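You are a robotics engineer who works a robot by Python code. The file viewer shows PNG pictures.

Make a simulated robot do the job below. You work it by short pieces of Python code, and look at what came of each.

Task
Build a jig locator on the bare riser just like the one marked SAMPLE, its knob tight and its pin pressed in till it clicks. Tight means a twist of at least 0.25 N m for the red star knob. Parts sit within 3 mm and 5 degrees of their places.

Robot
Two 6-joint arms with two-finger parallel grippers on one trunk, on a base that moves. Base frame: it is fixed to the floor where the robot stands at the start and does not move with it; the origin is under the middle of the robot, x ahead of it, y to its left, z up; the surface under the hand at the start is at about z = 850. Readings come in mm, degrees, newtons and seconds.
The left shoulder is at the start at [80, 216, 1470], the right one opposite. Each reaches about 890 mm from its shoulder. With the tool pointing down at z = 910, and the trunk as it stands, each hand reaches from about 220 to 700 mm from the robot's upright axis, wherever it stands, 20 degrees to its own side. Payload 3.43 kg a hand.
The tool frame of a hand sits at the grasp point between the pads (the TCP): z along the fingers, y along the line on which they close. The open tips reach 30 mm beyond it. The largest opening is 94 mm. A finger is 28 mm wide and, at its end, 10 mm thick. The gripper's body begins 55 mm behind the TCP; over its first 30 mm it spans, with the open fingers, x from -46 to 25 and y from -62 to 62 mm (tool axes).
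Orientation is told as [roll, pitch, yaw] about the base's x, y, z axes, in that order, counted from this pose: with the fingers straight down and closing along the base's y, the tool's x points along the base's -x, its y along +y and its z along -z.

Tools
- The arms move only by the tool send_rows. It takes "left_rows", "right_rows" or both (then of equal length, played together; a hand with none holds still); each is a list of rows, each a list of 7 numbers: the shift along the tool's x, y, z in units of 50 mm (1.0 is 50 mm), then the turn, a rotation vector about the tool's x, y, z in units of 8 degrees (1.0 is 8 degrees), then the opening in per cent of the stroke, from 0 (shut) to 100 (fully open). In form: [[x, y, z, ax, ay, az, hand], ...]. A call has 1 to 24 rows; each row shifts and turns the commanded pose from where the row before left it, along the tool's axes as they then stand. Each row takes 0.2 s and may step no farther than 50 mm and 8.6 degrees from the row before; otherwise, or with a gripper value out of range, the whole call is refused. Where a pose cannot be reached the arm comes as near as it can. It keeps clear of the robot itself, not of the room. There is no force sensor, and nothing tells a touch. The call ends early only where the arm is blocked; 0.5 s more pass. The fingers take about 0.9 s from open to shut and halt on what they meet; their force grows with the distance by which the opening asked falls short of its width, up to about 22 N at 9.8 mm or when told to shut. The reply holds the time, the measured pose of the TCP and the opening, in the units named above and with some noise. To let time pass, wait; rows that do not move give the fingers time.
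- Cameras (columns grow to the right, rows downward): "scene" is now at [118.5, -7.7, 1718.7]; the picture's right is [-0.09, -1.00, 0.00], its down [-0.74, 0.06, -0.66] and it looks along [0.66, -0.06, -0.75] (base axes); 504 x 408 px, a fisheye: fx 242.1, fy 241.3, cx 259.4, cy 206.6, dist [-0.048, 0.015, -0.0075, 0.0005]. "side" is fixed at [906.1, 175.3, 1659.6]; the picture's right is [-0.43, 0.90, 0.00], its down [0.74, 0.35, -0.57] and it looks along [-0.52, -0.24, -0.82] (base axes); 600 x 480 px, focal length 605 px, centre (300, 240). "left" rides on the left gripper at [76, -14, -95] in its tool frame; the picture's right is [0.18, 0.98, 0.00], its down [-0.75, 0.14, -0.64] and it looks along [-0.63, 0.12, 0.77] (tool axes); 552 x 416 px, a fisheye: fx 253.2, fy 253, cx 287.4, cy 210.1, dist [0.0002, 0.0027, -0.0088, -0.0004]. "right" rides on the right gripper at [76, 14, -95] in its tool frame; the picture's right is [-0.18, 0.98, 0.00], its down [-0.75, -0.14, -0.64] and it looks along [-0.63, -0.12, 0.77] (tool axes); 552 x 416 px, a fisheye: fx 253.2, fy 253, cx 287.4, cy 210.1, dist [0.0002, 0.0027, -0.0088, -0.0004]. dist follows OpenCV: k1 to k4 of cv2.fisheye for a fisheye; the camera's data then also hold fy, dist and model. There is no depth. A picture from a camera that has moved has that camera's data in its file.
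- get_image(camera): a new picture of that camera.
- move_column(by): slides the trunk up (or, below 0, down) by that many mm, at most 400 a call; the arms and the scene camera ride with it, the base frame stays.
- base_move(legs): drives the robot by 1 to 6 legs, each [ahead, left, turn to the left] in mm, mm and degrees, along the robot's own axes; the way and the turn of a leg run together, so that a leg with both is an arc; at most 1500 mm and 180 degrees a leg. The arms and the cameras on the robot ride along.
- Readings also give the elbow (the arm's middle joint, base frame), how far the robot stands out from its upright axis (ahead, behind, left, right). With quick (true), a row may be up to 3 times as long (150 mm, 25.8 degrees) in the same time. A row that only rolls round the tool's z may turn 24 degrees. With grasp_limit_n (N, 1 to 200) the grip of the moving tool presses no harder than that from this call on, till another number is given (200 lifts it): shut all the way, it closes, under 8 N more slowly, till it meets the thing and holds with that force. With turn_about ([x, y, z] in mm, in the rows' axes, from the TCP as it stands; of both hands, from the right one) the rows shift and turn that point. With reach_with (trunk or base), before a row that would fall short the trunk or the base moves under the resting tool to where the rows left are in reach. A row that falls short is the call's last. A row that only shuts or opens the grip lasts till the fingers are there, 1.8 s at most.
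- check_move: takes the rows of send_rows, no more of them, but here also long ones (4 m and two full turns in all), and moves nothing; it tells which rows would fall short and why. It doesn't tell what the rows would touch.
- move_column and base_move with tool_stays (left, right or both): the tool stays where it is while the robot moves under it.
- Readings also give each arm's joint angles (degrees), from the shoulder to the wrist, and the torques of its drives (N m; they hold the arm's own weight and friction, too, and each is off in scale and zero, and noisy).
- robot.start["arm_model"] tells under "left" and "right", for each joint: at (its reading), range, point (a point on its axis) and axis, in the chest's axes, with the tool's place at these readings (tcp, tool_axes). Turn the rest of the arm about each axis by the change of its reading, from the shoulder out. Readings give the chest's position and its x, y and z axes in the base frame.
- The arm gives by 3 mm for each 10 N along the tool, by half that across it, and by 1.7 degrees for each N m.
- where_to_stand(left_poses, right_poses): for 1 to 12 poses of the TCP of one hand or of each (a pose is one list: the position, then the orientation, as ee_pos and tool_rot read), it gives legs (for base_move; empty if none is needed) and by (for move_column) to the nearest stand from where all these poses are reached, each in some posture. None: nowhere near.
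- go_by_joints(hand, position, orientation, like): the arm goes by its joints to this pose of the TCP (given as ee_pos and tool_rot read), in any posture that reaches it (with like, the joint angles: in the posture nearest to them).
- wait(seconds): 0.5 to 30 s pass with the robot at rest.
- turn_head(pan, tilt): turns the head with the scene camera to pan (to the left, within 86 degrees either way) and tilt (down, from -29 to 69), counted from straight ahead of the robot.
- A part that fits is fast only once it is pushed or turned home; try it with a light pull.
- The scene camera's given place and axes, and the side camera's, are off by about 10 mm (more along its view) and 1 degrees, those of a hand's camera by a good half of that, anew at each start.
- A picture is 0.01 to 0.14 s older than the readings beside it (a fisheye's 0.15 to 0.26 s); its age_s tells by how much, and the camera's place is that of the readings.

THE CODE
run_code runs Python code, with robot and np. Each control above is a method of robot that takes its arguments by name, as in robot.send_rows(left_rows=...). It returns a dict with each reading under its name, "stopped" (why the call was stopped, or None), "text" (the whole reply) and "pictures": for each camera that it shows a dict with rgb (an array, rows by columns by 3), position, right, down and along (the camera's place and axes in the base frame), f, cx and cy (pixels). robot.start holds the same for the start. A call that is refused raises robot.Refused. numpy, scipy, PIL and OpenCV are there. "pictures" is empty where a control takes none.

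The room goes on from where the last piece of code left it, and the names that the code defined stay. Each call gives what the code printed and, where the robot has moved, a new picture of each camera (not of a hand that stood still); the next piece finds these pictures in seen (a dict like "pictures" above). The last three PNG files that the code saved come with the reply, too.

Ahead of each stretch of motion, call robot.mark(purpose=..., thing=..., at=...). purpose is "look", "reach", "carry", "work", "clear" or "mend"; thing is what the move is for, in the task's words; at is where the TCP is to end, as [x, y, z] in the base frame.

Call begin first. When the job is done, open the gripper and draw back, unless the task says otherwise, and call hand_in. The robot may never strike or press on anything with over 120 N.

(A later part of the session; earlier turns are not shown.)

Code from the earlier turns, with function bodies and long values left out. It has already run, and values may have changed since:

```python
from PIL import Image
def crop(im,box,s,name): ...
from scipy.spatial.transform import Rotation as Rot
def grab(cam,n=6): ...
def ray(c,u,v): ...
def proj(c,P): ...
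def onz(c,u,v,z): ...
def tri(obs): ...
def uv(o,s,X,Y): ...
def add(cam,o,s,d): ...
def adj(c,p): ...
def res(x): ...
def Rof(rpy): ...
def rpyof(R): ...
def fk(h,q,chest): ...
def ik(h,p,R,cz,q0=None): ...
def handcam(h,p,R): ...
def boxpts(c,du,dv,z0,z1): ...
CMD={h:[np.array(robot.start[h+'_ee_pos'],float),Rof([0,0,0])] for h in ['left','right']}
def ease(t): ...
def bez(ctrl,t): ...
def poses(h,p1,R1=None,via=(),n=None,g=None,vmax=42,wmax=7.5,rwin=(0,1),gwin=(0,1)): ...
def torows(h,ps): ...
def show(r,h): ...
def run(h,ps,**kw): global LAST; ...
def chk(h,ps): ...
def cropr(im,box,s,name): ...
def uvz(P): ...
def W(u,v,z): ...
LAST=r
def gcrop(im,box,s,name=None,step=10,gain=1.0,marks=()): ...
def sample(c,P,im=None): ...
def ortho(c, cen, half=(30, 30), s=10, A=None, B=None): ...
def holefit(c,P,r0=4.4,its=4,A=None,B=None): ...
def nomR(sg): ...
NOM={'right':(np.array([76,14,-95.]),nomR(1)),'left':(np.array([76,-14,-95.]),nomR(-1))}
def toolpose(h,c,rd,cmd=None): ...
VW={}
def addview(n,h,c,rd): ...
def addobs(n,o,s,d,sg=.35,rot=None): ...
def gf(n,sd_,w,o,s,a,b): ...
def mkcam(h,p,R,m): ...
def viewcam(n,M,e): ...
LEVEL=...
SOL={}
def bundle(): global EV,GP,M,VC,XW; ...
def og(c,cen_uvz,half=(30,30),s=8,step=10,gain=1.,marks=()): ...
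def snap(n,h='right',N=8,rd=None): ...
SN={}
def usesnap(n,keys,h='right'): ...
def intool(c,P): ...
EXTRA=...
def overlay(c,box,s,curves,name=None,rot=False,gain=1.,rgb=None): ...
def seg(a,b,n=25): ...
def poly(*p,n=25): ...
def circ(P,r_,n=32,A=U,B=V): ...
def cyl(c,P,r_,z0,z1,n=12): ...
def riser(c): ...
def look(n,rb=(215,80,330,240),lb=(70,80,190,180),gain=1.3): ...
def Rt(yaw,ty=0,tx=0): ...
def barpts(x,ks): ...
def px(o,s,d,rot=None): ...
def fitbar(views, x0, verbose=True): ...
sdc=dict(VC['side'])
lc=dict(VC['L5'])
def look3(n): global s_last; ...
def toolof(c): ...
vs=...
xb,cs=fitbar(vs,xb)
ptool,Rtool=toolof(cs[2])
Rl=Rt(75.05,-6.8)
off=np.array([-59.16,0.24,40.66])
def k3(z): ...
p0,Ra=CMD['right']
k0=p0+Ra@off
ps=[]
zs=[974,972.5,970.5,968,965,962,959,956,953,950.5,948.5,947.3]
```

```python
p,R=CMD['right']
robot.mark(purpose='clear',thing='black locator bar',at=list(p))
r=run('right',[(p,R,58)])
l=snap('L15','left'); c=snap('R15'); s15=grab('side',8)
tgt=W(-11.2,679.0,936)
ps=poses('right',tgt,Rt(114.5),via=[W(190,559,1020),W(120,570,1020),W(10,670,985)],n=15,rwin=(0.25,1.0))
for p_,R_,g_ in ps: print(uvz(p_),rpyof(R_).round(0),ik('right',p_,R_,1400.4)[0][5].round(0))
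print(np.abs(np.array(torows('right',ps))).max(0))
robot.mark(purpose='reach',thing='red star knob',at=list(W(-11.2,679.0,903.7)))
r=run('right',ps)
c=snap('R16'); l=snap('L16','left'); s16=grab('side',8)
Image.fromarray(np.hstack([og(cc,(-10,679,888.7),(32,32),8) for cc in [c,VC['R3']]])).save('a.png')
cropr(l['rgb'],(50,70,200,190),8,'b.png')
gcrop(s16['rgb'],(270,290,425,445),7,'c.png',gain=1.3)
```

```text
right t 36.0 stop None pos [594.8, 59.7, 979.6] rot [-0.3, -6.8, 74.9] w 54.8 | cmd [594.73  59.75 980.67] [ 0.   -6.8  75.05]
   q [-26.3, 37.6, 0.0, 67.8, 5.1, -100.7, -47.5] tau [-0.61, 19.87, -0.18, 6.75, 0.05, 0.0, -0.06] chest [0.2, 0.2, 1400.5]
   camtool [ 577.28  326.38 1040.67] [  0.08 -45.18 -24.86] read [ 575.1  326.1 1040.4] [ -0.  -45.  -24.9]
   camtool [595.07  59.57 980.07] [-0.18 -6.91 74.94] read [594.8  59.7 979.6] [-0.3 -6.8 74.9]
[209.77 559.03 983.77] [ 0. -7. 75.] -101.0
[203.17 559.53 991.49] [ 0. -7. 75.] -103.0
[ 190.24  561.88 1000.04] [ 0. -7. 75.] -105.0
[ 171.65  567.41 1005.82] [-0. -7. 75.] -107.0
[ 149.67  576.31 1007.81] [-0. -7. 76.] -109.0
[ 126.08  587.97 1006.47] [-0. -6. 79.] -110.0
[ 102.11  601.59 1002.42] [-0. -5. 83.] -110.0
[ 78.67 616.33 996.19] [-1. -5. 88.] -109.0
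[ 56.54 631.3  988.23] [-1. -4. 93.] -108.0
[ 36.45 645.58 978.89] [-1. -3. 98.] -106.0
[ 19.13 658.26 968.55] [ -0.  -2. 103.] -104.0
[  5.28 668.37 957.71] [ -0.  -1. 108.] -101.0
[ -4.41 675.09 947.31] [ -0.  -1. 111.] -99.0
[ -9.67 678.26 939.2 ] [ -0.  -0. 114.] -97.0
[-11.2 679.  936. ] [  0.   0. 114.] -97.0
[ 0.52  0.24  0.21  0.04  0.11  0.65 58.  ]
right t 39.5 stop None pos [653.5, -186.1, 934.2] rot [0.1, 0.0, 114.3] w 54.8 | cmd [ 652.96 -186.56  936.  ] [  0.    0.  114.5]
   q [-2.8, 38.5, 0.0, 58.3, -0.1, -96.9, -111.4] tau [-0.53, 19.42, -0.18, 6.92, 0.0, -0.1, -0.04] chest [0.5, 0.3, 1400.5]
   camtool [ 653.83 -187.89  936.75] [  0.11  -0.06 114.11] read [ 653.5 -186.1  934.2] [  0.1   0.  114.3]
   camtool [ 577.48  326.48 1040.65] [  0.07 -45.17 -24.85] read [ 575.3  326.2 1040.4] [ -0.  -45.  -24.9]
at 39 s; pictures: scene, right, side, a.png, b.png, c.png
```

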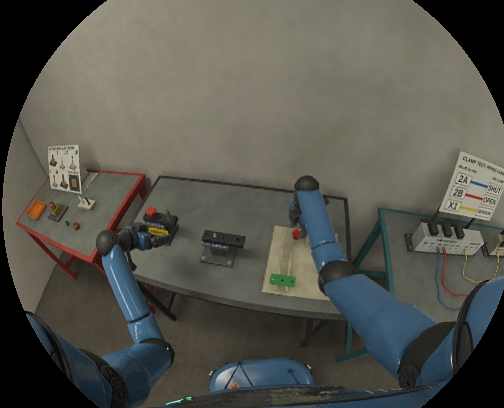

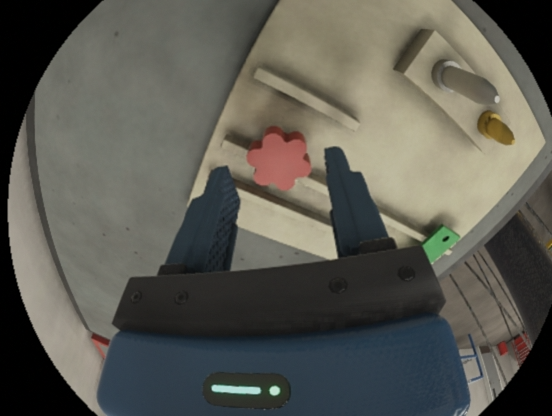

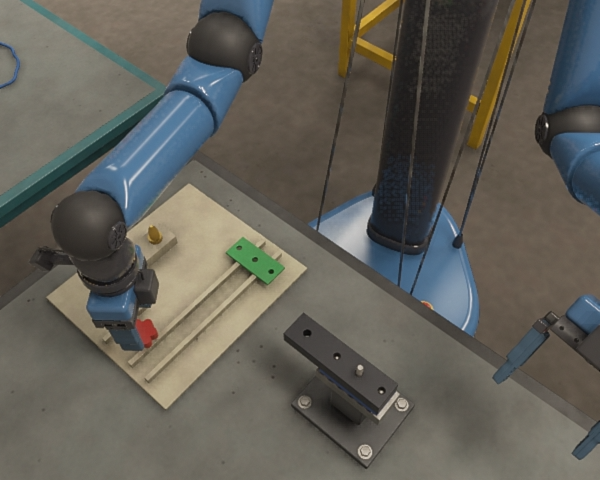

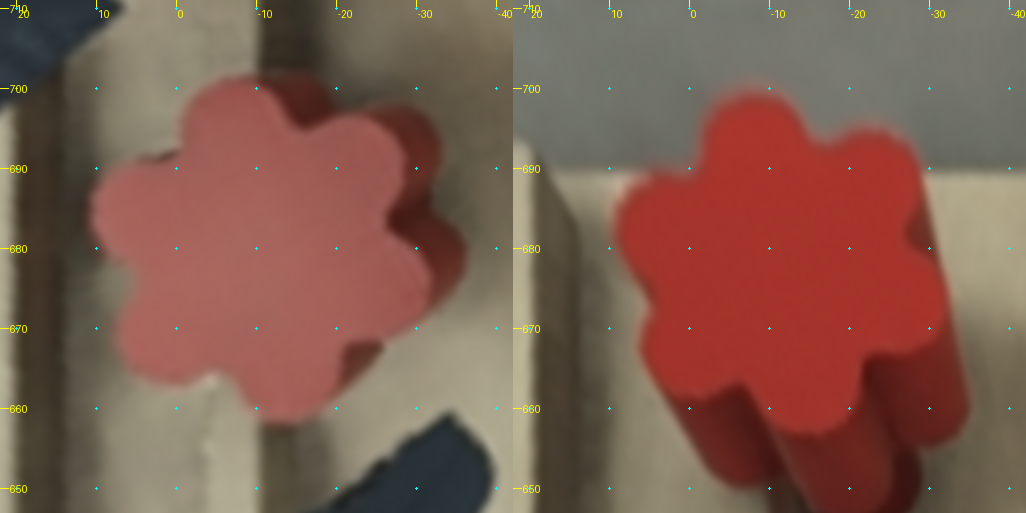

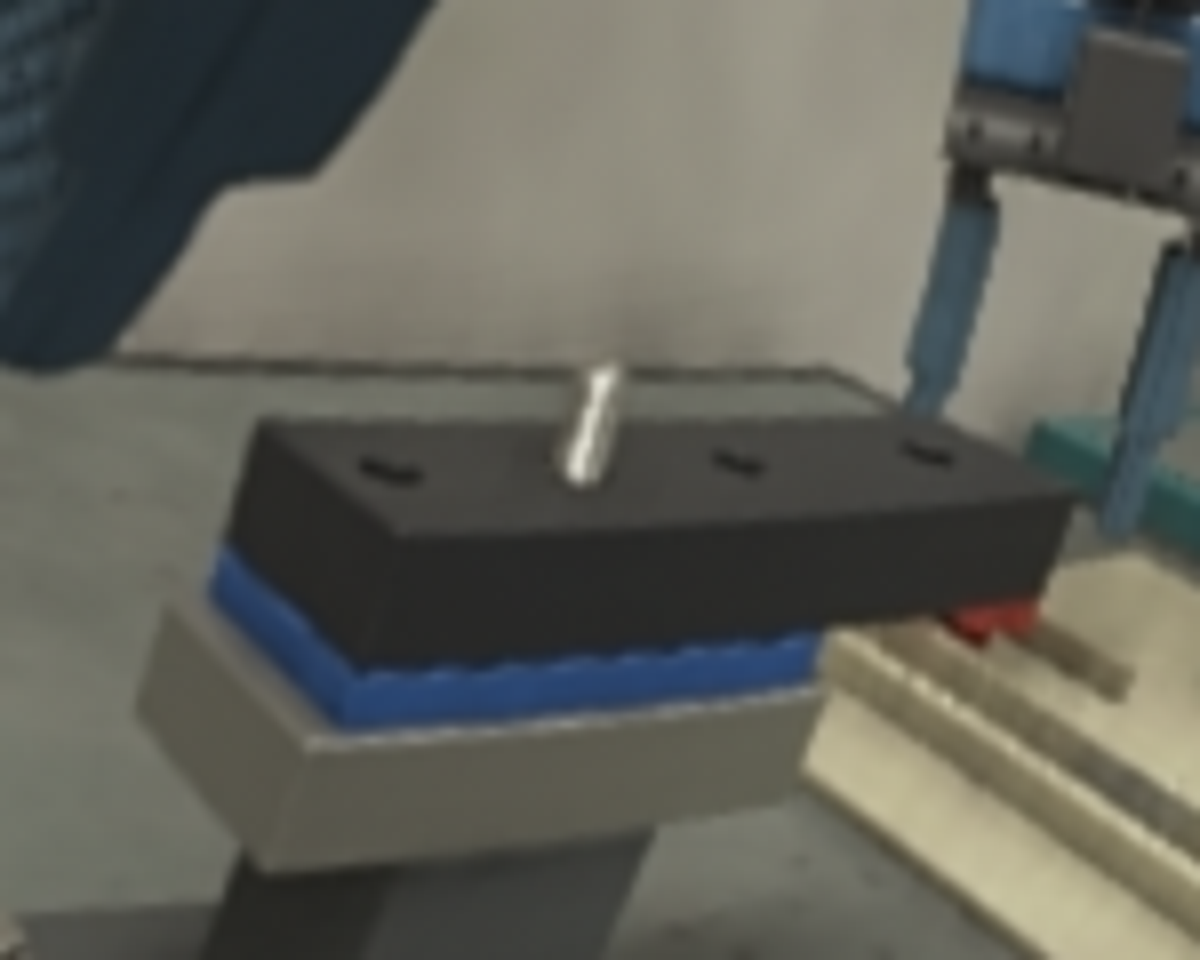

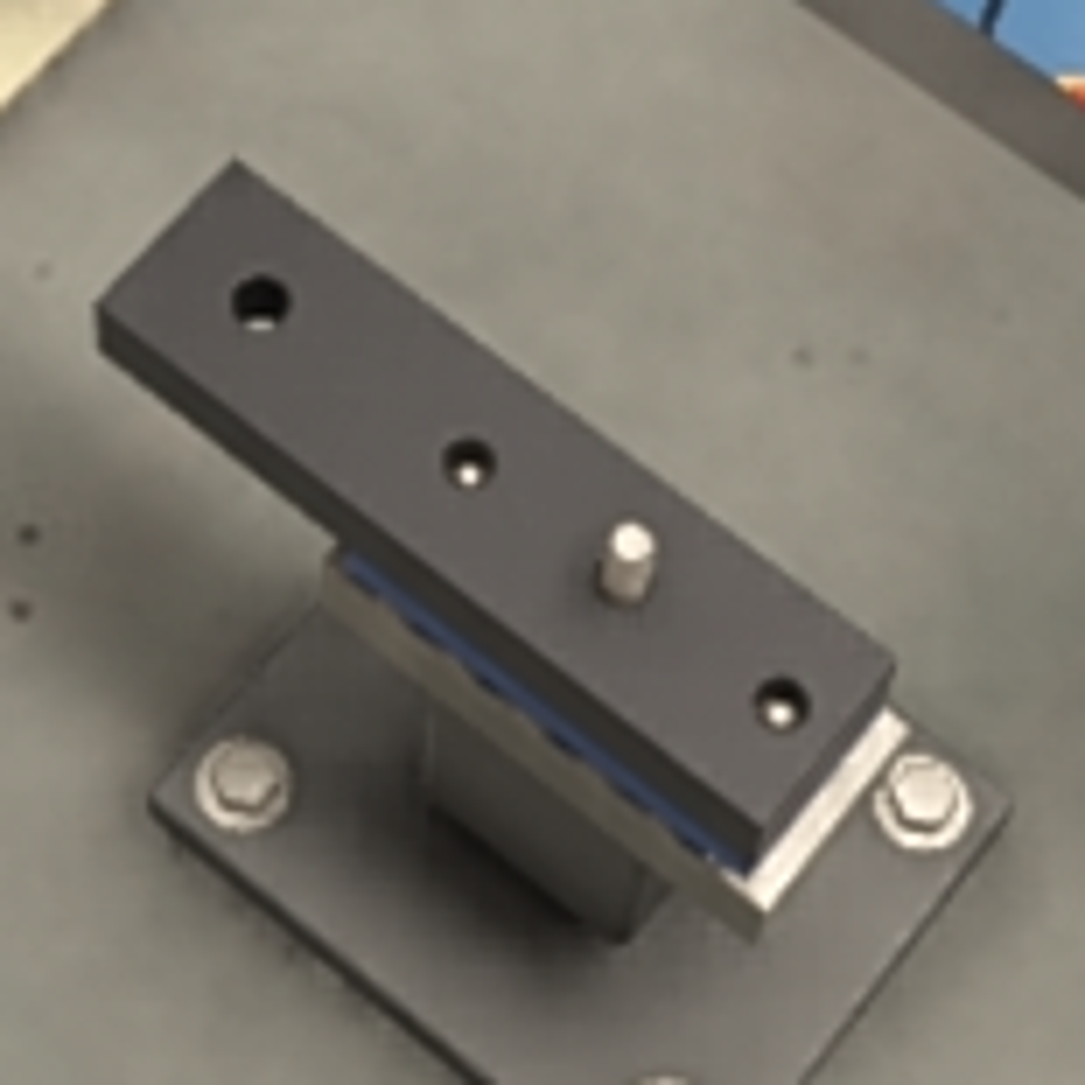

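```python
from scipy.optimize import minimize
def starpts(d,rl,ph):
    a=np.radians(np.linspace(-70,70,15)); P=[];N=[]
    for k in range(6):
        t=ph+k*np.pi/3; cc=d*np.array([np.cos(t),np.sin(t)]); n=np.c_[np.cos(t+a),np.sin(t+a)]; P.append(cc+rl*n); N.append(n)
    return np.vstack(P),np.vstack(N)
def starfit(c,P,ph0,A=np.array([1.,0,0]),B=np.array([0,1.,0]),d0=14.9,r0=6.9,mask=None):
    im=c['rgb'].astype(float); AB=np.array([A,B]); best=None
    def score(x,w):
        p,n=starpts(x[3],x[4],x[2]); i=sample(c,P+(p+x[:2]-w*n)@AB); o=sample(c,P+(p+x[:2]+w*n)@AB)
        s=np.sqrt(np.maximum((i[:,0]-.5*i[:,1]-.5*i[:,2])-(o[:,0]-.5*o[:,1]-.5*o[:,2]),0)+4)+.6*np.sqrt(np.abs(i-o).mean(1)+4)
        return -s.mean()
    x=np.array([0,0,np.radians(ph0),d0,r0])
    for w in (1.5,.7):
        x=minimize(score,x,args=(w,),method='Nelder-Mead',options=dict(initial_simplex=x+np.vstack([np.zeros(5),np.diag([w,w,.05,.4,.4])]),xatol=.02,fatol=1e-4)).x
    return P+x[:2]@AB,np.degrees(x[2]),x[3],x[4]
KV={}
for n,cc in [('R16',SN['R16']),('R3',VC['R3']),('R2',VC['R2']),('R1',VC['R1']),('side',VC['side'])]:
    P,ph,d_,rl=starfit(cc,W(-11.3,679.2,888.7),-5.5); KV[n]=(cc,*proj(cc,P)[0]); print(n,uvz(P),round(ph,1),round(d_,2),round(rl,2))
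Pk,e=tri([KV[n] for n in ['R3','R2','R1','side']]); print(uvz(Pk),e)
c=SN['R16']; P=onz(*KV['R16'],Pk[2]); print(uvz(P),intool(c,P))
gcrop(c['rgb'],(385,20,552,170),7,'a.png')
```

```text
R16 [-10.52 679.76 888.7 ] -2.7 15.29 6.69
R3 [-11.54 678.04 888.7 ] -2.4 14.85 6.81
R2 [-11.57 678.26 888.7 ] -2.4 14.86 6.77
R1 [-11.41 678.47 888.7 ] -2.6 15.09 6.67
side [-10.95 679.   888.7 ] -2.6 14.68 7.01
[-11.28 678.88 887.88] [array([-0. , -0.1]), array([-0. ,  0.1]), array([-0., -0.]), array([0. , 0.1])]
[-10.11 679.56 887.88] [-1.15 -0.75 47.59]
at 39 s; pictures: a.png
```

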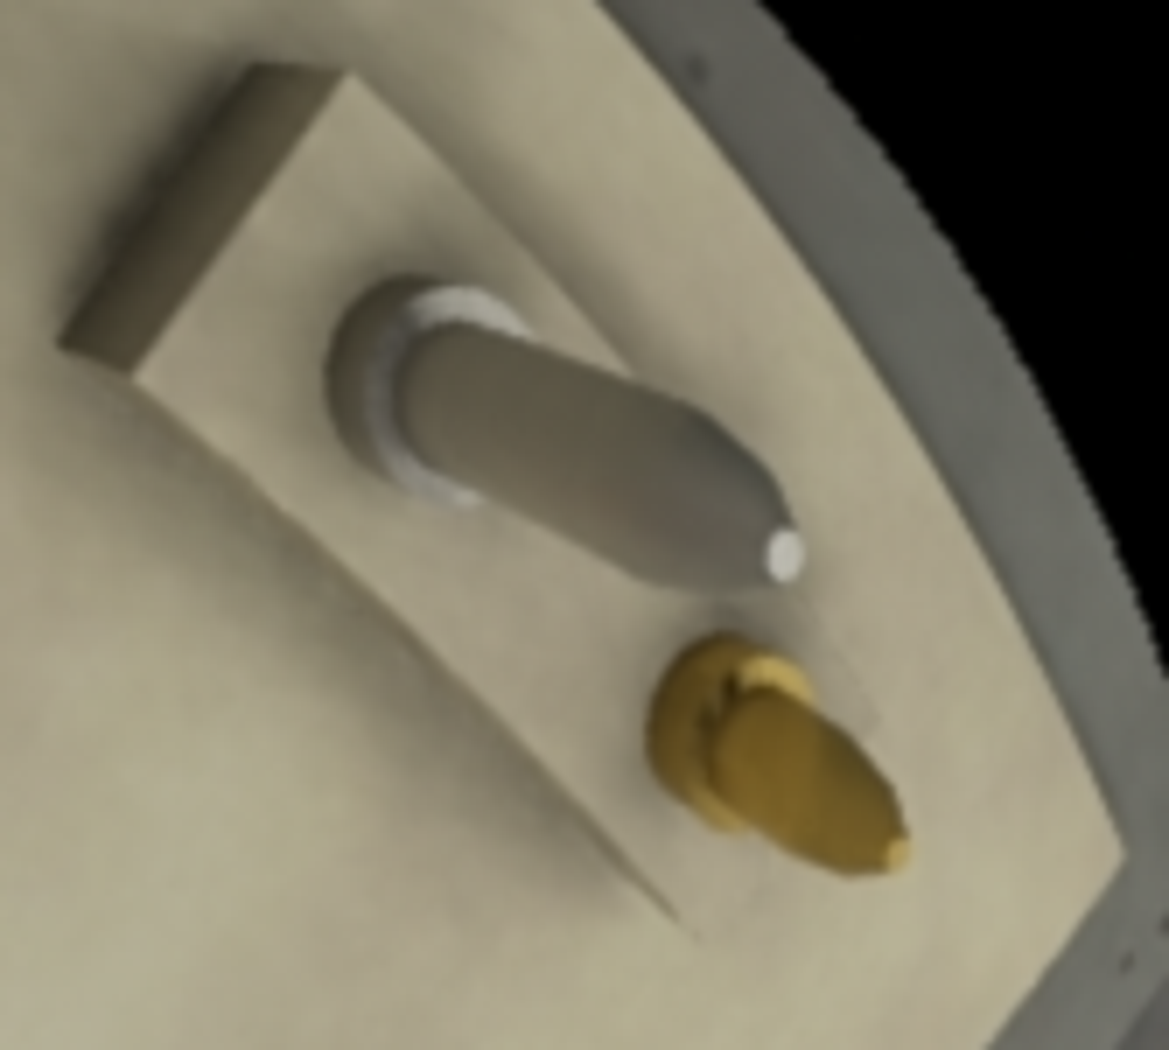

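```python
usesnap('R16',['G1'])
addobs('R16',(385,20),7,dict(ST=(785,556),BT=(899,852),M1=(1126,856)),.3)
for n in VW: VW[n]['obs'].pop('KN',None)
for n in KV: VW[n]['obs']['KN']=(KV[n][1],KV[n][2],.2)
SOL['KN']=Pk
bundle()
pt,Rtl=toolof(VC['R16']); print('tool',uvz(pt),rpyof(Rtl),'cmd',uvz(CMD['right'][0]), Rtl.T@(XW['KN']-pt))
```

```text
R0 rms 0.13 E [-0.05  0.01 -0.13  0.02  0.   -0.06] {}
R1 rms 0.16 E [-0.5  -0.25 -0.11 -0.    0.07 -0.05] {}
R2 rms 0.1 E [ 0.09 -1.08 -0.14 -0.03 -0.07  0.05] {}
L0 rms 0.32 E [ 0.28  0.18 -0.56  0.09 -0.   -0.  ] {'ST': [-0.8, -0.3], 'BT': [-1.4, -0.0]}
L2 rms 0.24 E [-0.37  0.09  0.12 -0.05  0.03 -0.03] {}
side rms 0.24 E [0. 0. 0. 0. 0. 0.] {'ST': [-0.7, -0.7]}
scene rms 0.29 E [0. 0. 0. 0. 0. 0.] {'RC': [-0.8, -0.2]}
R3 rms 0.13 E [ 0.65  0.28  0.92 -0.01  0.03  0.01] {}
R5 rms 0.21 E [ 0.38  0.06 -0.23 -0.04 -0.   -0.01] {}
R9 rms 0.32 E [ 0.41  0.82  1.36 -0.04 -0.05  0.15] {'M2': [-0.7, -0.6]}
L5 rms 0.4 E [-0.24  0.05  0.05 -0.    0.03 -0.05] {'Q2': [-0.0, 1.0], 'Q3': [0.9, 0.2], 'H2': [-0.2, -0.9]}
R16 rms 0.13 E [-0.7  -0.35 -0.71  0.02 -0.03  0.02] {}
grip rms 0.35347945828055694
scene [-1.8  -3.78 -4.94  0.25 -0.89 -0.17] +- [5.69 5.86 3.66 0.34 0.32 0.23]
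side [ 8.04 -0.69 -1.06  0.19 -0.12 -0.16] +- [2.18 1.99 1.66 0.12 0.14 0.1 ]
left [ 1.12  2.85 -3.66  0.63 -0.16 -0.07] +- [0.96 0.97 1.02 0.18 0.15 0.11]
right [ 1.88  5.12 -3.54  0.13  0.17  0.35] +- [0.38 0.28 0.74 0.08 0.09 0.05]
{'F': array([13.42,  1.18, 29.54]), 'Bk': array([-13.32,   1.02,  29.64]), 'S': array([13.75, 14.63,  0.29]), 'N': array([-11.76,  -0.98,   5.2 ]), 's1': array([ 23.97,  39.7 , -64.46]), 's2': array([ 23.98,  21.77, -64.44]), 'b1': array([ 23.37,  47.07, -55.82])}
G1 [-13.23 479.33 872.98] +- [0.31 0.31 0.76]
G2 [ 20.66 479.26 872.99] +- [0.3  0.33 0.76]
G3 [ 54.51 479.22 872.96] +- [0.31 0.36 0.76]
B2 [ 20.98 579.18 875.88] +- [0.3  0.33 0.77]
B3 [ 54.92 579.1  875.91] +- [0.31 0.35 0.77]
K1 [-72.34 492.07 875.66] +- [0.33 0.32 0.78]
K4 [-72.18 608.14 875.62] +- [0.35 0.35 0.79]
ST [-124.09  613.59  930.41] +- [0.73 0.46 0.97]
BT [-124.34  553.95  909.44] +- [0.72 0.46 0.92]
M2 [ 84.96 429.33 855.59] +- [0.41 0.48 0.82]
RC [224.9  599.67 867.19] +- [0.49 0.56 0.83]
T4 [226.56 580.53 939.55] +- [0.46 0.55 0.79]
RA [225.09 517.99 867.19] +- [0.47 0.58 0.83]
B1 [-13.03 579.16 875.89] +- [0.3  0.32 0.78]
K2 [-72.22 539.81 875.65] +- [0.34 0.35 0.79]
K3 [-72.24 573.95 875.63] +- [0.34 0.34 0.79]
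M3 [ 86.12 728.19 855.59] +- [0.58 0.57 0.82]
KN [-10.96 679.1  887.94] +- [0.38 0.38 0.8 ]
RB [327.05 517.65 867.24] +- [0.55 0.67 0.83]
T1 [227.21 537.35 939.5 ] +- [0.44 0.53 0.79]
T2 [325.11 537.95 939.55] +- [0.58 0.68 0.79]
T3 [325.13 579.98 939.51] +- [0.6  0.68 0.79]
D2t [309.76 558.86 962.53] +- [0.57 0.64 0.82]
D1t [241.83 558.92 962.5 ] +- [0.53 0.56 0.82]
St [275.81 558.9  983.86] +- [0.47 0.58 0.85]
RD [327.27 599.79 867.21] +- [0.65 0.71 0.83]
M1 [-182.86  430.91  855.59] +- [0.69 0.59 0.82]
M4 [-181.56  729.17  855.58] +- [0.75 0.93 0.82]
H3 [308.96 559.84 999.93] +- [0.49 0.6  0.81]
Q2 [319.94 540.2  999.84] +- [0.55 0.67 0.81]
Q3 [319.74 579.36 999.88] +- [0.52 0.65 0.8 ]
Q1 [230.25 539.87 999.89] +- [0.43 0.53 0.81]
Q4 [230.27 579.25 999.89] +- [0.47 0.53 0.81]
H1 [241.01 559.62 999.88] +- [0.42 0.51 0.81]
H2 [275.   559.73 999.91] +- [0.43 0.54 0.81]
tool [-11.96 679.21 934.77] [  0.06  -0.04 114.22] cmd [-11.2 679.  936. ] [-0.82 -0.6  46.84]
at 39 s; pictures: none, as the robot has not moved
```

```python
p,R=CMD['right']
q=p+R@np.array([-0.7,-0.5,31.8])
r=run('right',poses('right',q,Rt(117.6),n=4))
r=run('right',[(q,Rt(117.6),0)])
def knob_in_tool(c,z=15,ph=None):
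    p,R=c['pose']; P,ph,d_,rl=starfit(c,p+R@np.array([0,0,z]),0 if ph is None else ph,A=R[:,0],B=R[:,1]); return intool(c,P),ph,d_,rl
c=snap('R17'); print(knob_in_tool(c))
gcrop(c['rgb'],(200,120,360,280),6,'a.png',gain=1.3)
```

```text
right t 40.6 stop None pos [652.8, -186.9, 902.1] rot [-0.1, 0.2, 117.5] w 54.8 | cmd [ 653.13 -185.71  904.2 ] [  0.    0.  117.6]
   q [-3.0, 38.4, 0.0, 52.6, -0.1, -90.8, -114.5] tau [-0.42, 19.61, -0.2, 6.75, 0.03, 0.0, -0.07] chest [0.5, 0.2, 1400.5]
right t 41.9 stop None pos [652.3, -186.4, 903.6] rot [0.0, 0.2, 117.4] w 39.1 | cmd [ 653.13 -185.71  904.2 ] [  0.    0.  117.6]
   q [-3.0, 38.5, 0.0, 52.5, -0.2, -90.9, -114.4] tau [-0.47, 19.66, -0.27, 6.43, 0.02, 0.05, -0.1] chest [0.1, 0.3, 1400.5]
   camtool [ 652.52 -187.26  903.55] [ -0.16   0.14 117.38] read [ 652.3 -186.4  903.6] [  0.    0.2 117.4]
(array([ 0.36, -0.23, 15.  ]), np.float64(0.2503311001444213), np.float64(14.903404799385463), np.float64(6.77649952396099))
at 42 s; pictures: scene, right, side, a.png
```

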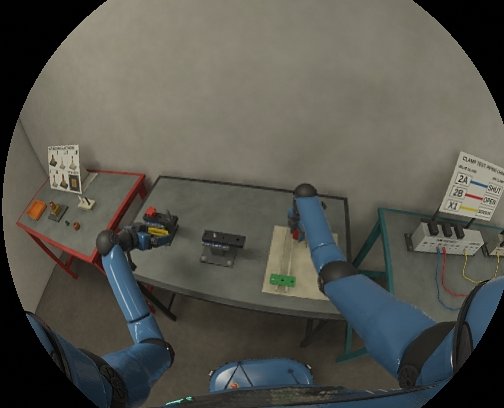

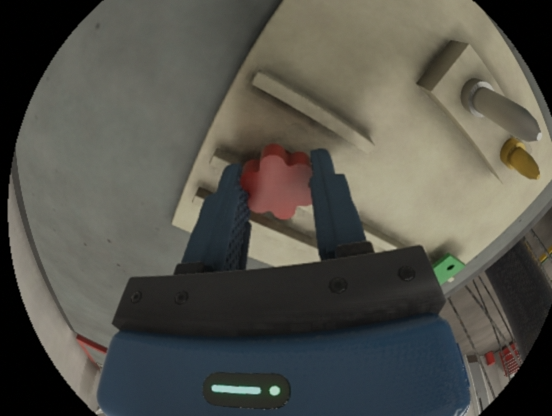

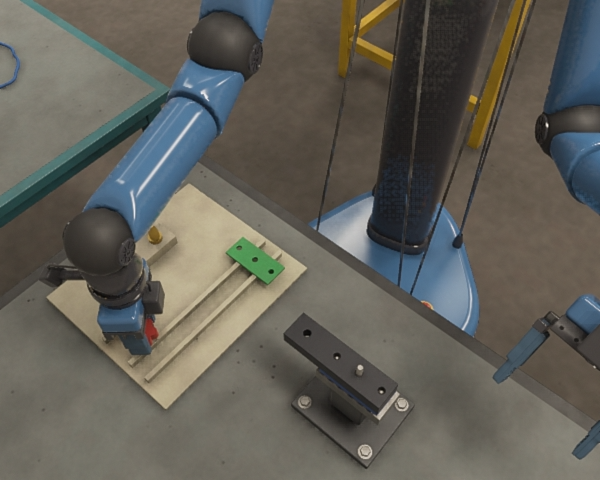

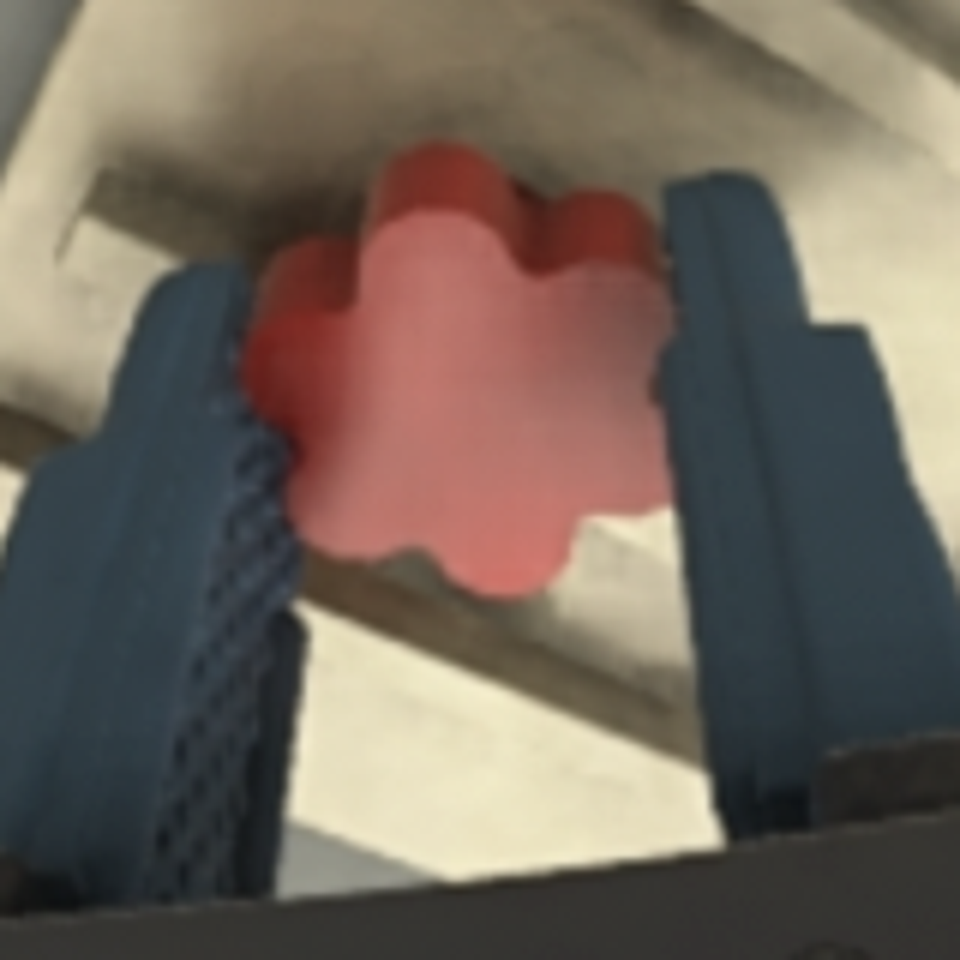

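```python
Rk=Rt(198)
tgt=W(275.6,558.85,1037)-Rk@np.array([.3,-.15,0])
ps=poses('right',tgt,Rk,via=[W(-11,679,985),W(120,650,1055),W(255,565,1065)],n=18,rwin=(0.08,1.0))
q0=None
for p_,R_,g_ in ps:
    q0=ik('right',p_,R_,1400.4,q0 if q0 is not None else LAST['right_joint angles'])[0]; print(uvz(p_),q0.round(0))
print(np.abs(np.array(torows('right',ps))).max(0)); chk('right',ps)
robot.mark(purpose='carry',thing='red star knob',at=list(W(275.6,558.85,1025)))
r=run('right',ps)
look3('18'); print(knob_in_tool(SN['R18']))
```

```text
[-10.28 678.92 907.54] [  -3.   39.    0.   53.    0.  -92. -115.]
[ -9.22 678.67 916.97] [  -3.   39.    0.   55.    0.  -93. -115.]
[ -5.11 677.63 931.23] [  -4.   39.    0.   57.    0.  -96. -116.]
[  3.83 675.19 948.37] [  -4.   39.    0.   60.    0.  -99. -118.]
[ 18.11 670.96 966.35] [  -6.   39.    0.   63.    0. -102. -121.]
[ 37.1  664.84 983.7 ] [  -8.   40.    0.   64.    0. -104. -125.]
[ 59.74 656.93 999.57] [ -10.   41.    0.   66.    0. -106. -128.]
[  84.91  647.46 1013.52] [ -13.   42.    0.   66.    0. -108. -133.]
[ 111.58  636.72 1025.32] [ -16.   43.    0.   66.    0. -109. -137.]
[ 138.77  625.08 1034.84] [ -19.   44.    0.   66.    0. -110. -141.]
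[ 165.59  612.93 1042.04] [ -21.   46.    0.   64.    0. -110. -146.]
[ 191.2   600.76 1046.88] [ -24.   47.    0.   63.    0. -110. -150.]
[ 214.79  589.07 1049.41] [ -26.   48.    0.   60.    0. -109. -154.]
[ 235.6   578.44 1049.68] [ -29.   50.    0.   58.    0. -107. -158.]
[ 252.84  569.49 1047.8 ] [ -30.   51.    0.   55.    0. -106. -161.]
[ 265.66  562.95 1044.03] [ -31.   52.    0.   52.    0. -104. -163.]
[ 273.14  559.48 1039.4 ] [ -32.   53.    0.   50.    0. -103. -165.]
[ 275.31  558.68 1037.  ] [ -32.   53.    0.   50.    0. -102. -166.]
[0.39 0.52 0.36 0.   0.   0.91 0.  ]
every row is in reach
right t 45.9 stop None pos [610.4, 119.3, 1036.4] rot [0.0, -0.2, -162.3] w 39.1 | cmd [ 610.9   121.33 1037.  ] [   0.    0. -162.]
   q [-32.3, 52.6, 0.0, 49.8, 0.0, -102.5, -165.4] tau [-0.47, 23.66, -0.3, 6.55, 0.09, 0.08, -0.03] chest [0.5, 0.3, 1400.5]
   camtool [ 610.09  121.03 1035.61] [   0.06   -0.17 -162.36] read [ 610.4  119.3 1036.4] [   0.    -0.2 -162.3]
   camtool [ 577.48  326.48 1040.64] [  0.07 -45.17 -24.85] read [ 575.3  326.2 1040.4] [ -0.  -45.  -24.8]
(array([ 0.58, -0.18, 15.  ]), np.float64(-0.2067321364575786), np.float64(14.945972769446158), np.float64(6.758069574445342))
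at 46 s; pictures: scene, right, side, a.png, b.png, c.png
```

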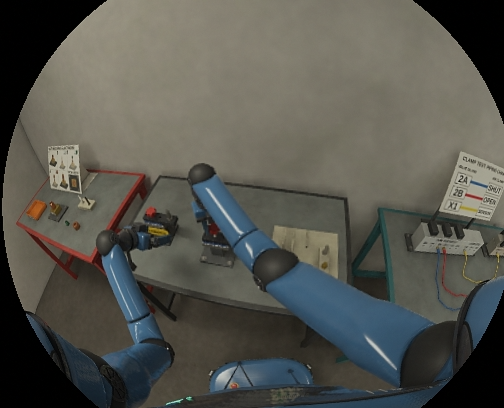

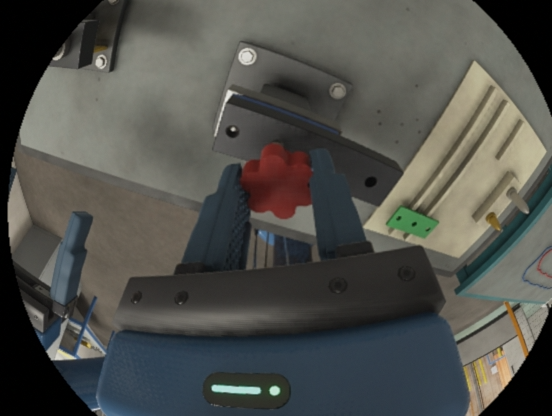

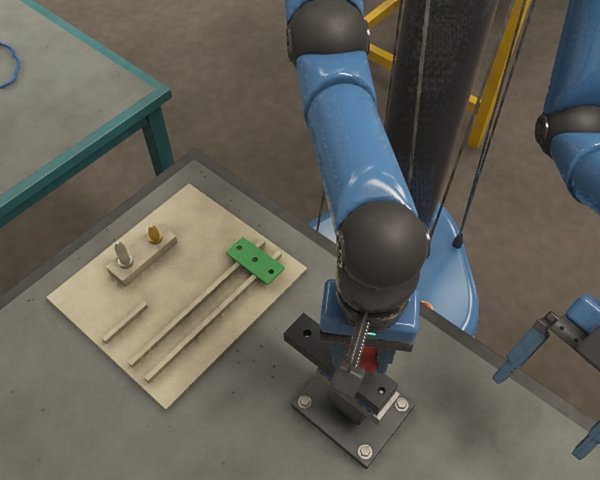

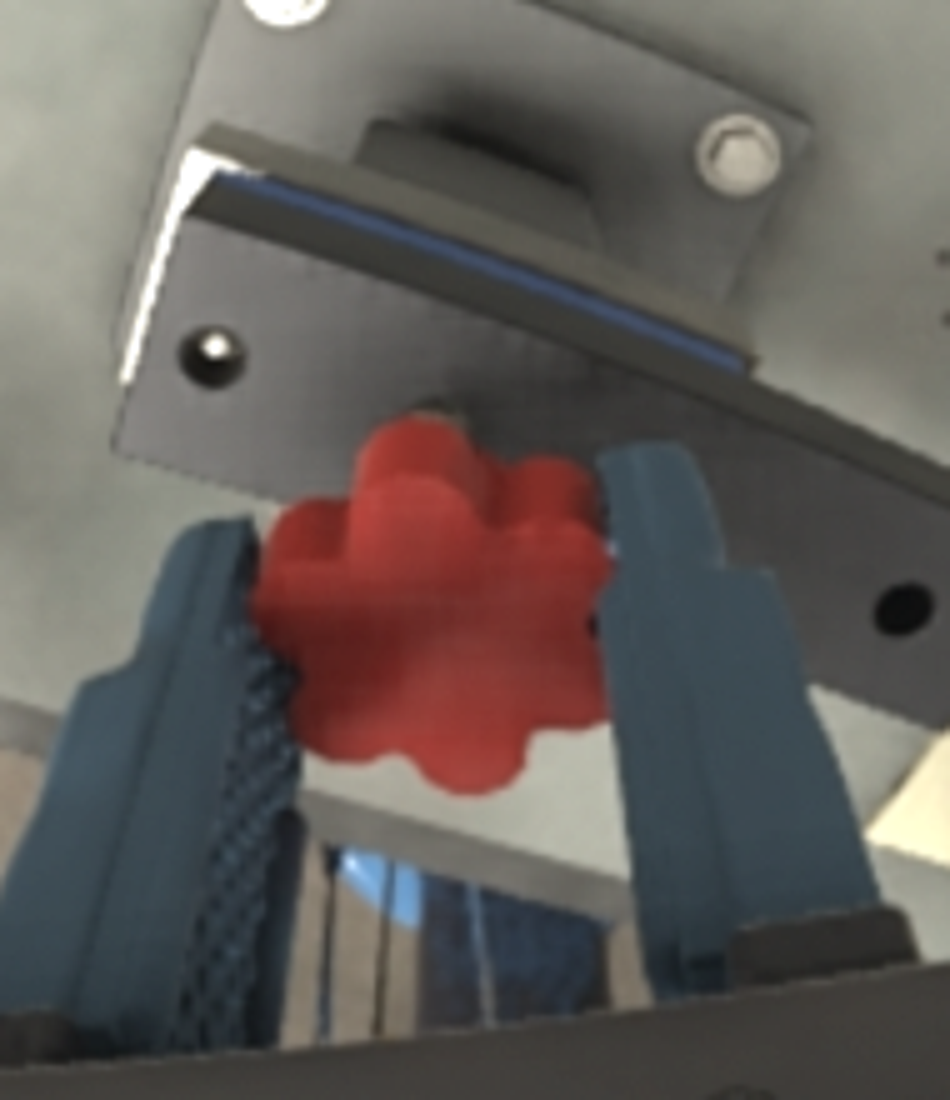

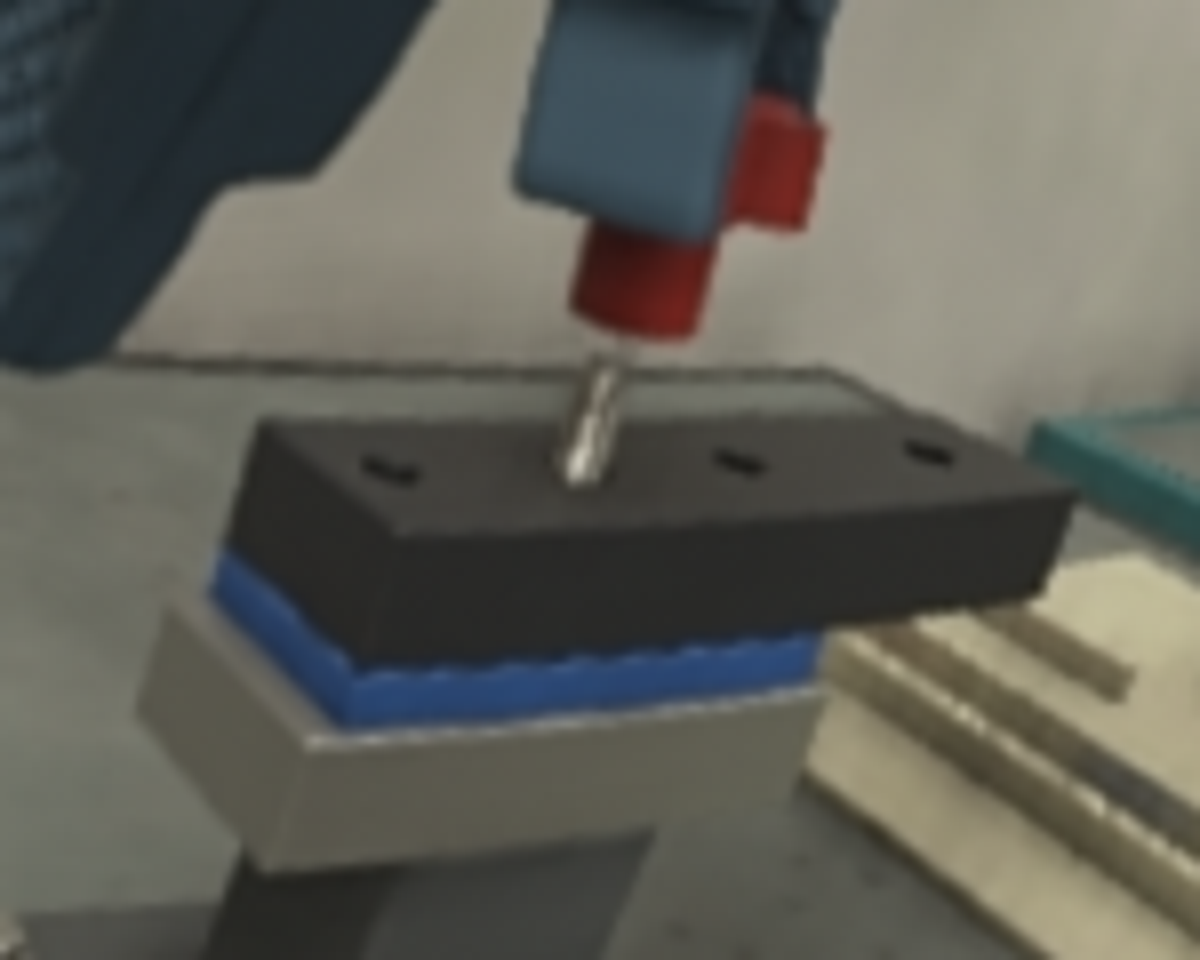

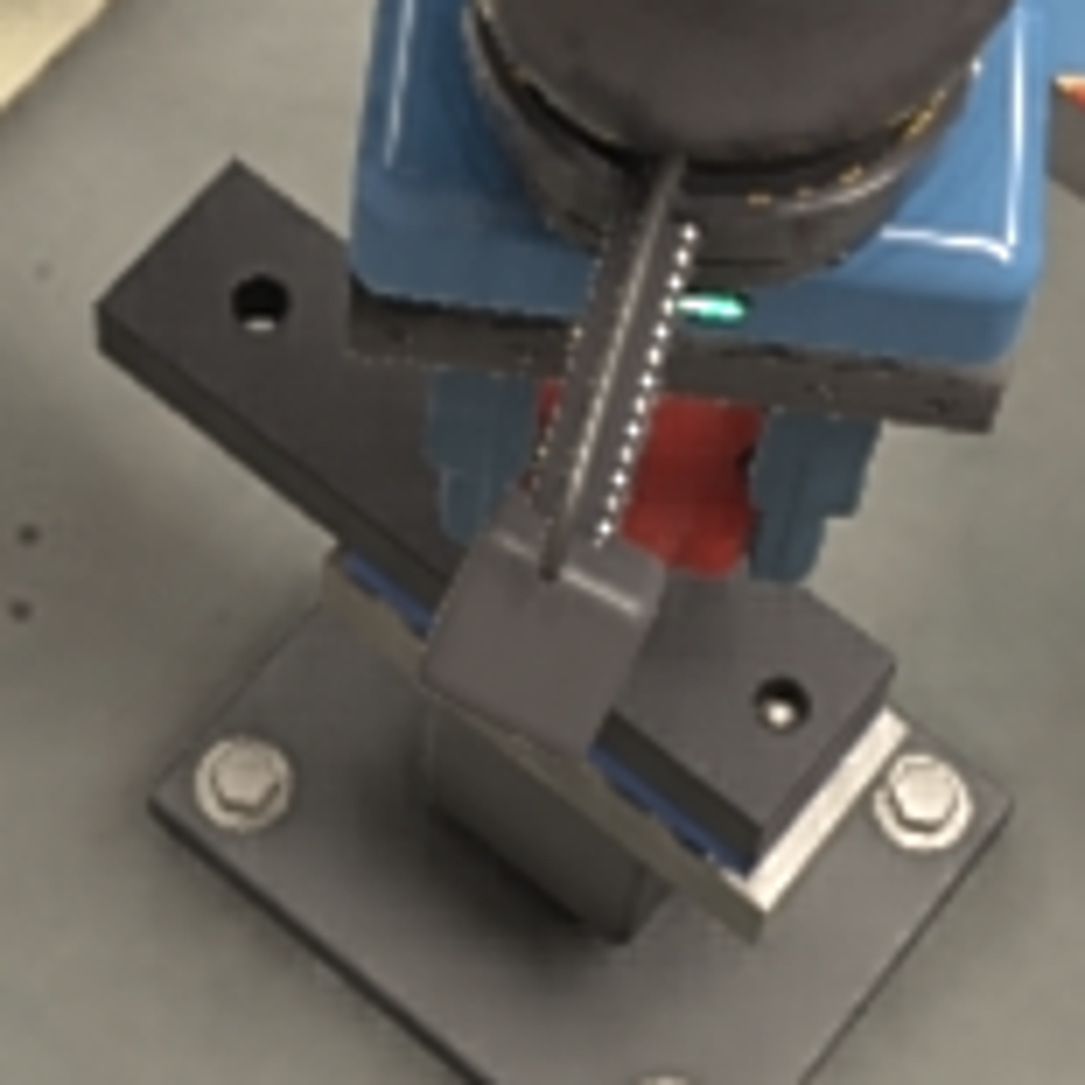

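```python
c=SN['R18']; l=SN['L18']
VW['R18']=dict(h='right',c=c['raw'],pose=c['pose'],obs={}); VW['L18']=dict(h='left',c=l['raw'],pose=l['pose'],obs={})
sd16=dict(VC['side']); sd16['rgb']=s16['rgb']
for k,u in [('N1',193.7),('N2',241.7),('N4',309.8)]:
    SOL[k]=W(u,558.9,967.5)
    P,rr,e=holefit(sd16,SOL[k],5 if k=='N1' else 4.4); print('side',k,uvz(P),rr,e); q=proj(sd16,P)[0]; VW['side']['obs'][k]=(q[0],q[1],.3)
    if k!='N2':
        P,rr,e=holefit(c,SOL[k],5 if k=='N1' else 4.4); print('R18',k,uvz(P),rr,e); q=proj(c,P)[0]; VW['R18']['obs'][k]=(q[0],q[1],.2)
addobs('R18',(190,60),5,dict(RC=(738,158),T3=(197,146)),.35)
for k in ['G1','G2','G3']:
    P,rr,e=holefit(c,XW[k],4.4); print(k,uvz(P),rr,e); q=proj(c,P)[0]; VW['R18']['obs'][k]=(q[0],q[1],.2+e*.5)
addobs('L18',(50,70),8,dict(N4=(391,470),N2=(739,462),N1=(929,453),T2=(311,742),T1=(828,687),T3=(172,598)),.3,rot=(150,120))
LEVEL.append(['N1','N2','N4'])
EXTRA+=[lambda X:(X['N4']-X['D2t'])[:2]/.3,lambda X:(X['N2']-X['D1t'])[:2]/.3]
bundle()
pt,Rtl=toolof(VC['R18']); print('tool',uvz(pt),rpyof(Rtl),'cmd',uvz(CMD['right'][0]))
kb=pt+Rtl@np.array([.45,-.2,47.3]); print('hub bottom',uvz(kb),'stud',uvz(XW['St']))
L=VC['L18']
overlay(L,(95,120,150,185),16,[(circ(kb,9,60),'yellow'),(cyl(L,kb,9,kb[2],kb[2]+15,30),'yellow'),(cyl(L,XW['St'],4,967.5,984,30),'lime'),(circ(XW['St'],3,20),'lime')],'a.png',rot=True)
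```

```text
side N1 [193.46 559.02 967.5 ] 5.094355192321844 0.45797059984650773
R18 N1 [195.22 558.59 967.5 ] 5.172736038145699 0.1048320124606019
side N2 [241.44 558.83 967.5 ] 4.398364158549266 0.5485720180766364
side N4 [309.34 558.44 967.5 ] 4.238996077566897 0.6770274967597262
R18 N4 [310.51 558.44 967.5 ] 4.714117397882522 0.604674154041613
G1 [-11.39 478.25 872.98] 3.3151114816892875 0.6056717333354446
G2 [ 23.33 479.01 872.99] 4.244918990763636 0.14162485787782356
G3 [ 57.44 478.77 872.96] 3.8900455407714833 0.332582673382772
R0 rms 0.15 E [-0.12 -0.07 -0.22 -0.02  0.03 -0.07] {}
R1 rms 0.16 E [-0.48 -0.2  -0.14 -0.    0.07 -0.06] {}
R2 rms 0.1 E [ 0.07 -0.99 -0.24 -0.03 -0.08  0.04] {}
L0 rms 0.32 E [ 0.38  0.35 -0.51  0.1  -0.01  0.03] {'ST': [-0.8, -0.3], 'BT': [-1.4, -0.0]}
L2 rms 0.26 E [-0.29  0.12  0.17 -0.05  0.02 -0.02] {}
side rms 0.23 E [0. 0. 0. 0. 0. 0.] {'ST': [-0.7, -0.8], 'BT': [-0.7, 0.1]}
scene rms 0.29 E [0. 0. 0. 0. 0. 0.] {'RC': [-0.8, -0.2]}
R3 rms 0.12 E [ 0.6   0.39  0.76 -0.01  0.02  0.  ] {}
R5 rms 0.24 E [ 0.31  0.3  -0.41 -0.02 -0.01 -0.  ] {}
R9 rms 0.34 E [ 0.27  0.83  1.23 -0.04 -0.04  0.15] {'M1': [-0.8, -0.6], 'M2': [-0.8, -0.6]}
L5 rms 0.42 E [-0.12  0.09  0.1  -0.01  0.02 -0.04] {'Q2': [0.0, 1.1], 'Q3': [1.0, 0.3], 'H2': [-0.2, -0.9]}
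R16 rms 0.13 E [-0.61 -0.25 -0.86  0.02 -0.05  0.01] {}
R18 rms 0.28 E [ 0.26 -0.5   0.76 -0.09 -0.02  0.06] {}
L18 rms 0.14 E [-0.28 -0.2  -0.21  0.03  0.   -0.05] {}
grip rms 0.35728037277651764
scene [-1.72 -4.01 -6.    0.25 -0.92 -0.19] +- [5.7  5.88 3.64 0.34 0.32 0.23]
side [ 8.46  0.09 -1.7   0.24 -0.13 -0.18] +- [1.95 1.74 1.57 0.11 0.13 0.09]
left [ 1.74  3.02 -3.59  0.61 -0.17 -0.1 ] +- [0.92 0.86 0.99 0.17 0.14 0.1 ]
right [ 1.99  5.   -3.75  0.12  0.23  0.34] +- [0.35 0.26 0.73 0.08 0.08 0.05]
{'F': array([13.42,  1.22, 29.44]), 'Bk': array([-13.35,   1.05,  29.54]), 'S': array([13.76, 14.66,  0.17]), 'N': array([-11.82,  -0.94,   5.12]), 's1': array([ 24.17,  39.61, -64.74]), 's2': array([ 24.18,  21.72, -64.73]), 'b1': array([ 23.49,  47.02, -56.05])}
G1 [-13.21 479.13 872.91] +- [0.28 0.28 0.73]
G2 [ 20.74 479.05 872.92] +- [0.27 0.29 0.73]
G3 [ 54.65 478.97 872.89] +- [0.28 0.3  0.73]
B2 [ 21.11 579.09 875.8 ] +- [0.26 0.29 0.74]
B3 [ 55.1  578.99 875.82] +- [0.27 0.3  0.74]
K1 [-72.37 491.94 875.59] +- [0.31 0.3  0.75]
K4 [-72.12 608.14 875.56] +- [0.32 0.34 0.76]
ST [-124.12  613.63  930.38] +- [0.72 0.45 0.96]
BT [-124.41  553.91  909.42] +- [0.71 0.45 0.9 ]
M2 [ 85.08 429.02 855.51] +- [0.37 0.43 0.78]
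RC [225.49 599.55 866.94] +- [0.38 0.44 0.77]
T4 [226.86 580.42 939.27] +- [0.41 0.46 0.73]
RA [225.38 517.77 866.94] +- [0.42 0.48 0.77]
B1 [-12.94 579.1  875.8 ] +- [0.27 0.29 0.74]
K2 [-72.22 539.74 875.59] +- [0.32 0.33 0.76]
K3 [-72.21 573.92 875.57] +- [0.31 0.33 0.76]
M3 [ 86.4  728.17 855.52] +- [0.53 0.53 0.79]
KN [-10.81 679.13 887.83] +- [0.34 0.35 0.77]
RB [327.41 517.35 867.  ] +- [0.49 0.56 0.77]
T1 [227.43 537.23 939.25] +- [0.36 0.43 0.73]
T2 [325.41 537.7  939.27] +- [0.47 0.54 0.73]
T3 [325.11 579.95 939.19] +- [0.44 0.5  0.73]
D2t [310.02 558.62 962.25] +- [0.43 0.47 0.77]
D1t [241.99 558.83 962.22] +- [0.41 0.41 0.77]
St [276.03 558.74 983.58] +- [0.37 0.43 0.81]
RD [327.59 599.59 866.96] +- [0.58 0.6  0.78]
M1 [-183.06  430.73  855.51] +- [0.68 0.58 0.79]
M4 [-181.52  729.25  855.51] +- [0.72 0.91 0.79]
H3 [309.31 559.68 999.71] +- [0.41 0.46 0.77]
Q2 [320.3  539.99 999.62] +- [0.48 0.54 0.77]
Q3 [320.16 579.24 999.66] +- [0.45 0.52 0.77]
N1 [194.06 558.83 967.74] +- [0.37 0.43 0.77]
N2 [241.95 558.85 967.76] +- [0.41 0.45 0.77]
N4 [309.99 558.59 967.77] +- [0.4  0.44 0.77]
Q1 [230.45 539.76 999.67] +- [0.37 0.43 0.77]
Q4 [230.52 579.22 999.67] +- [0.41 0.44 0.77]
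H1 [241.26 559.54 999.66] +- [0.35 0.4  0.77]
H2 [275.31 559.6  999.69] +- [0.35 0.42 0.77]
tool [ 273.6   558.74 1036.76] [   0.12   -0.2  -162.27] cmd [ 275.31  558.68 1037.  ]
hub bottom [273.84 558.92 989.46] stud [276.03 558.74 983.58]
at 46 s; pictures: a.png
```

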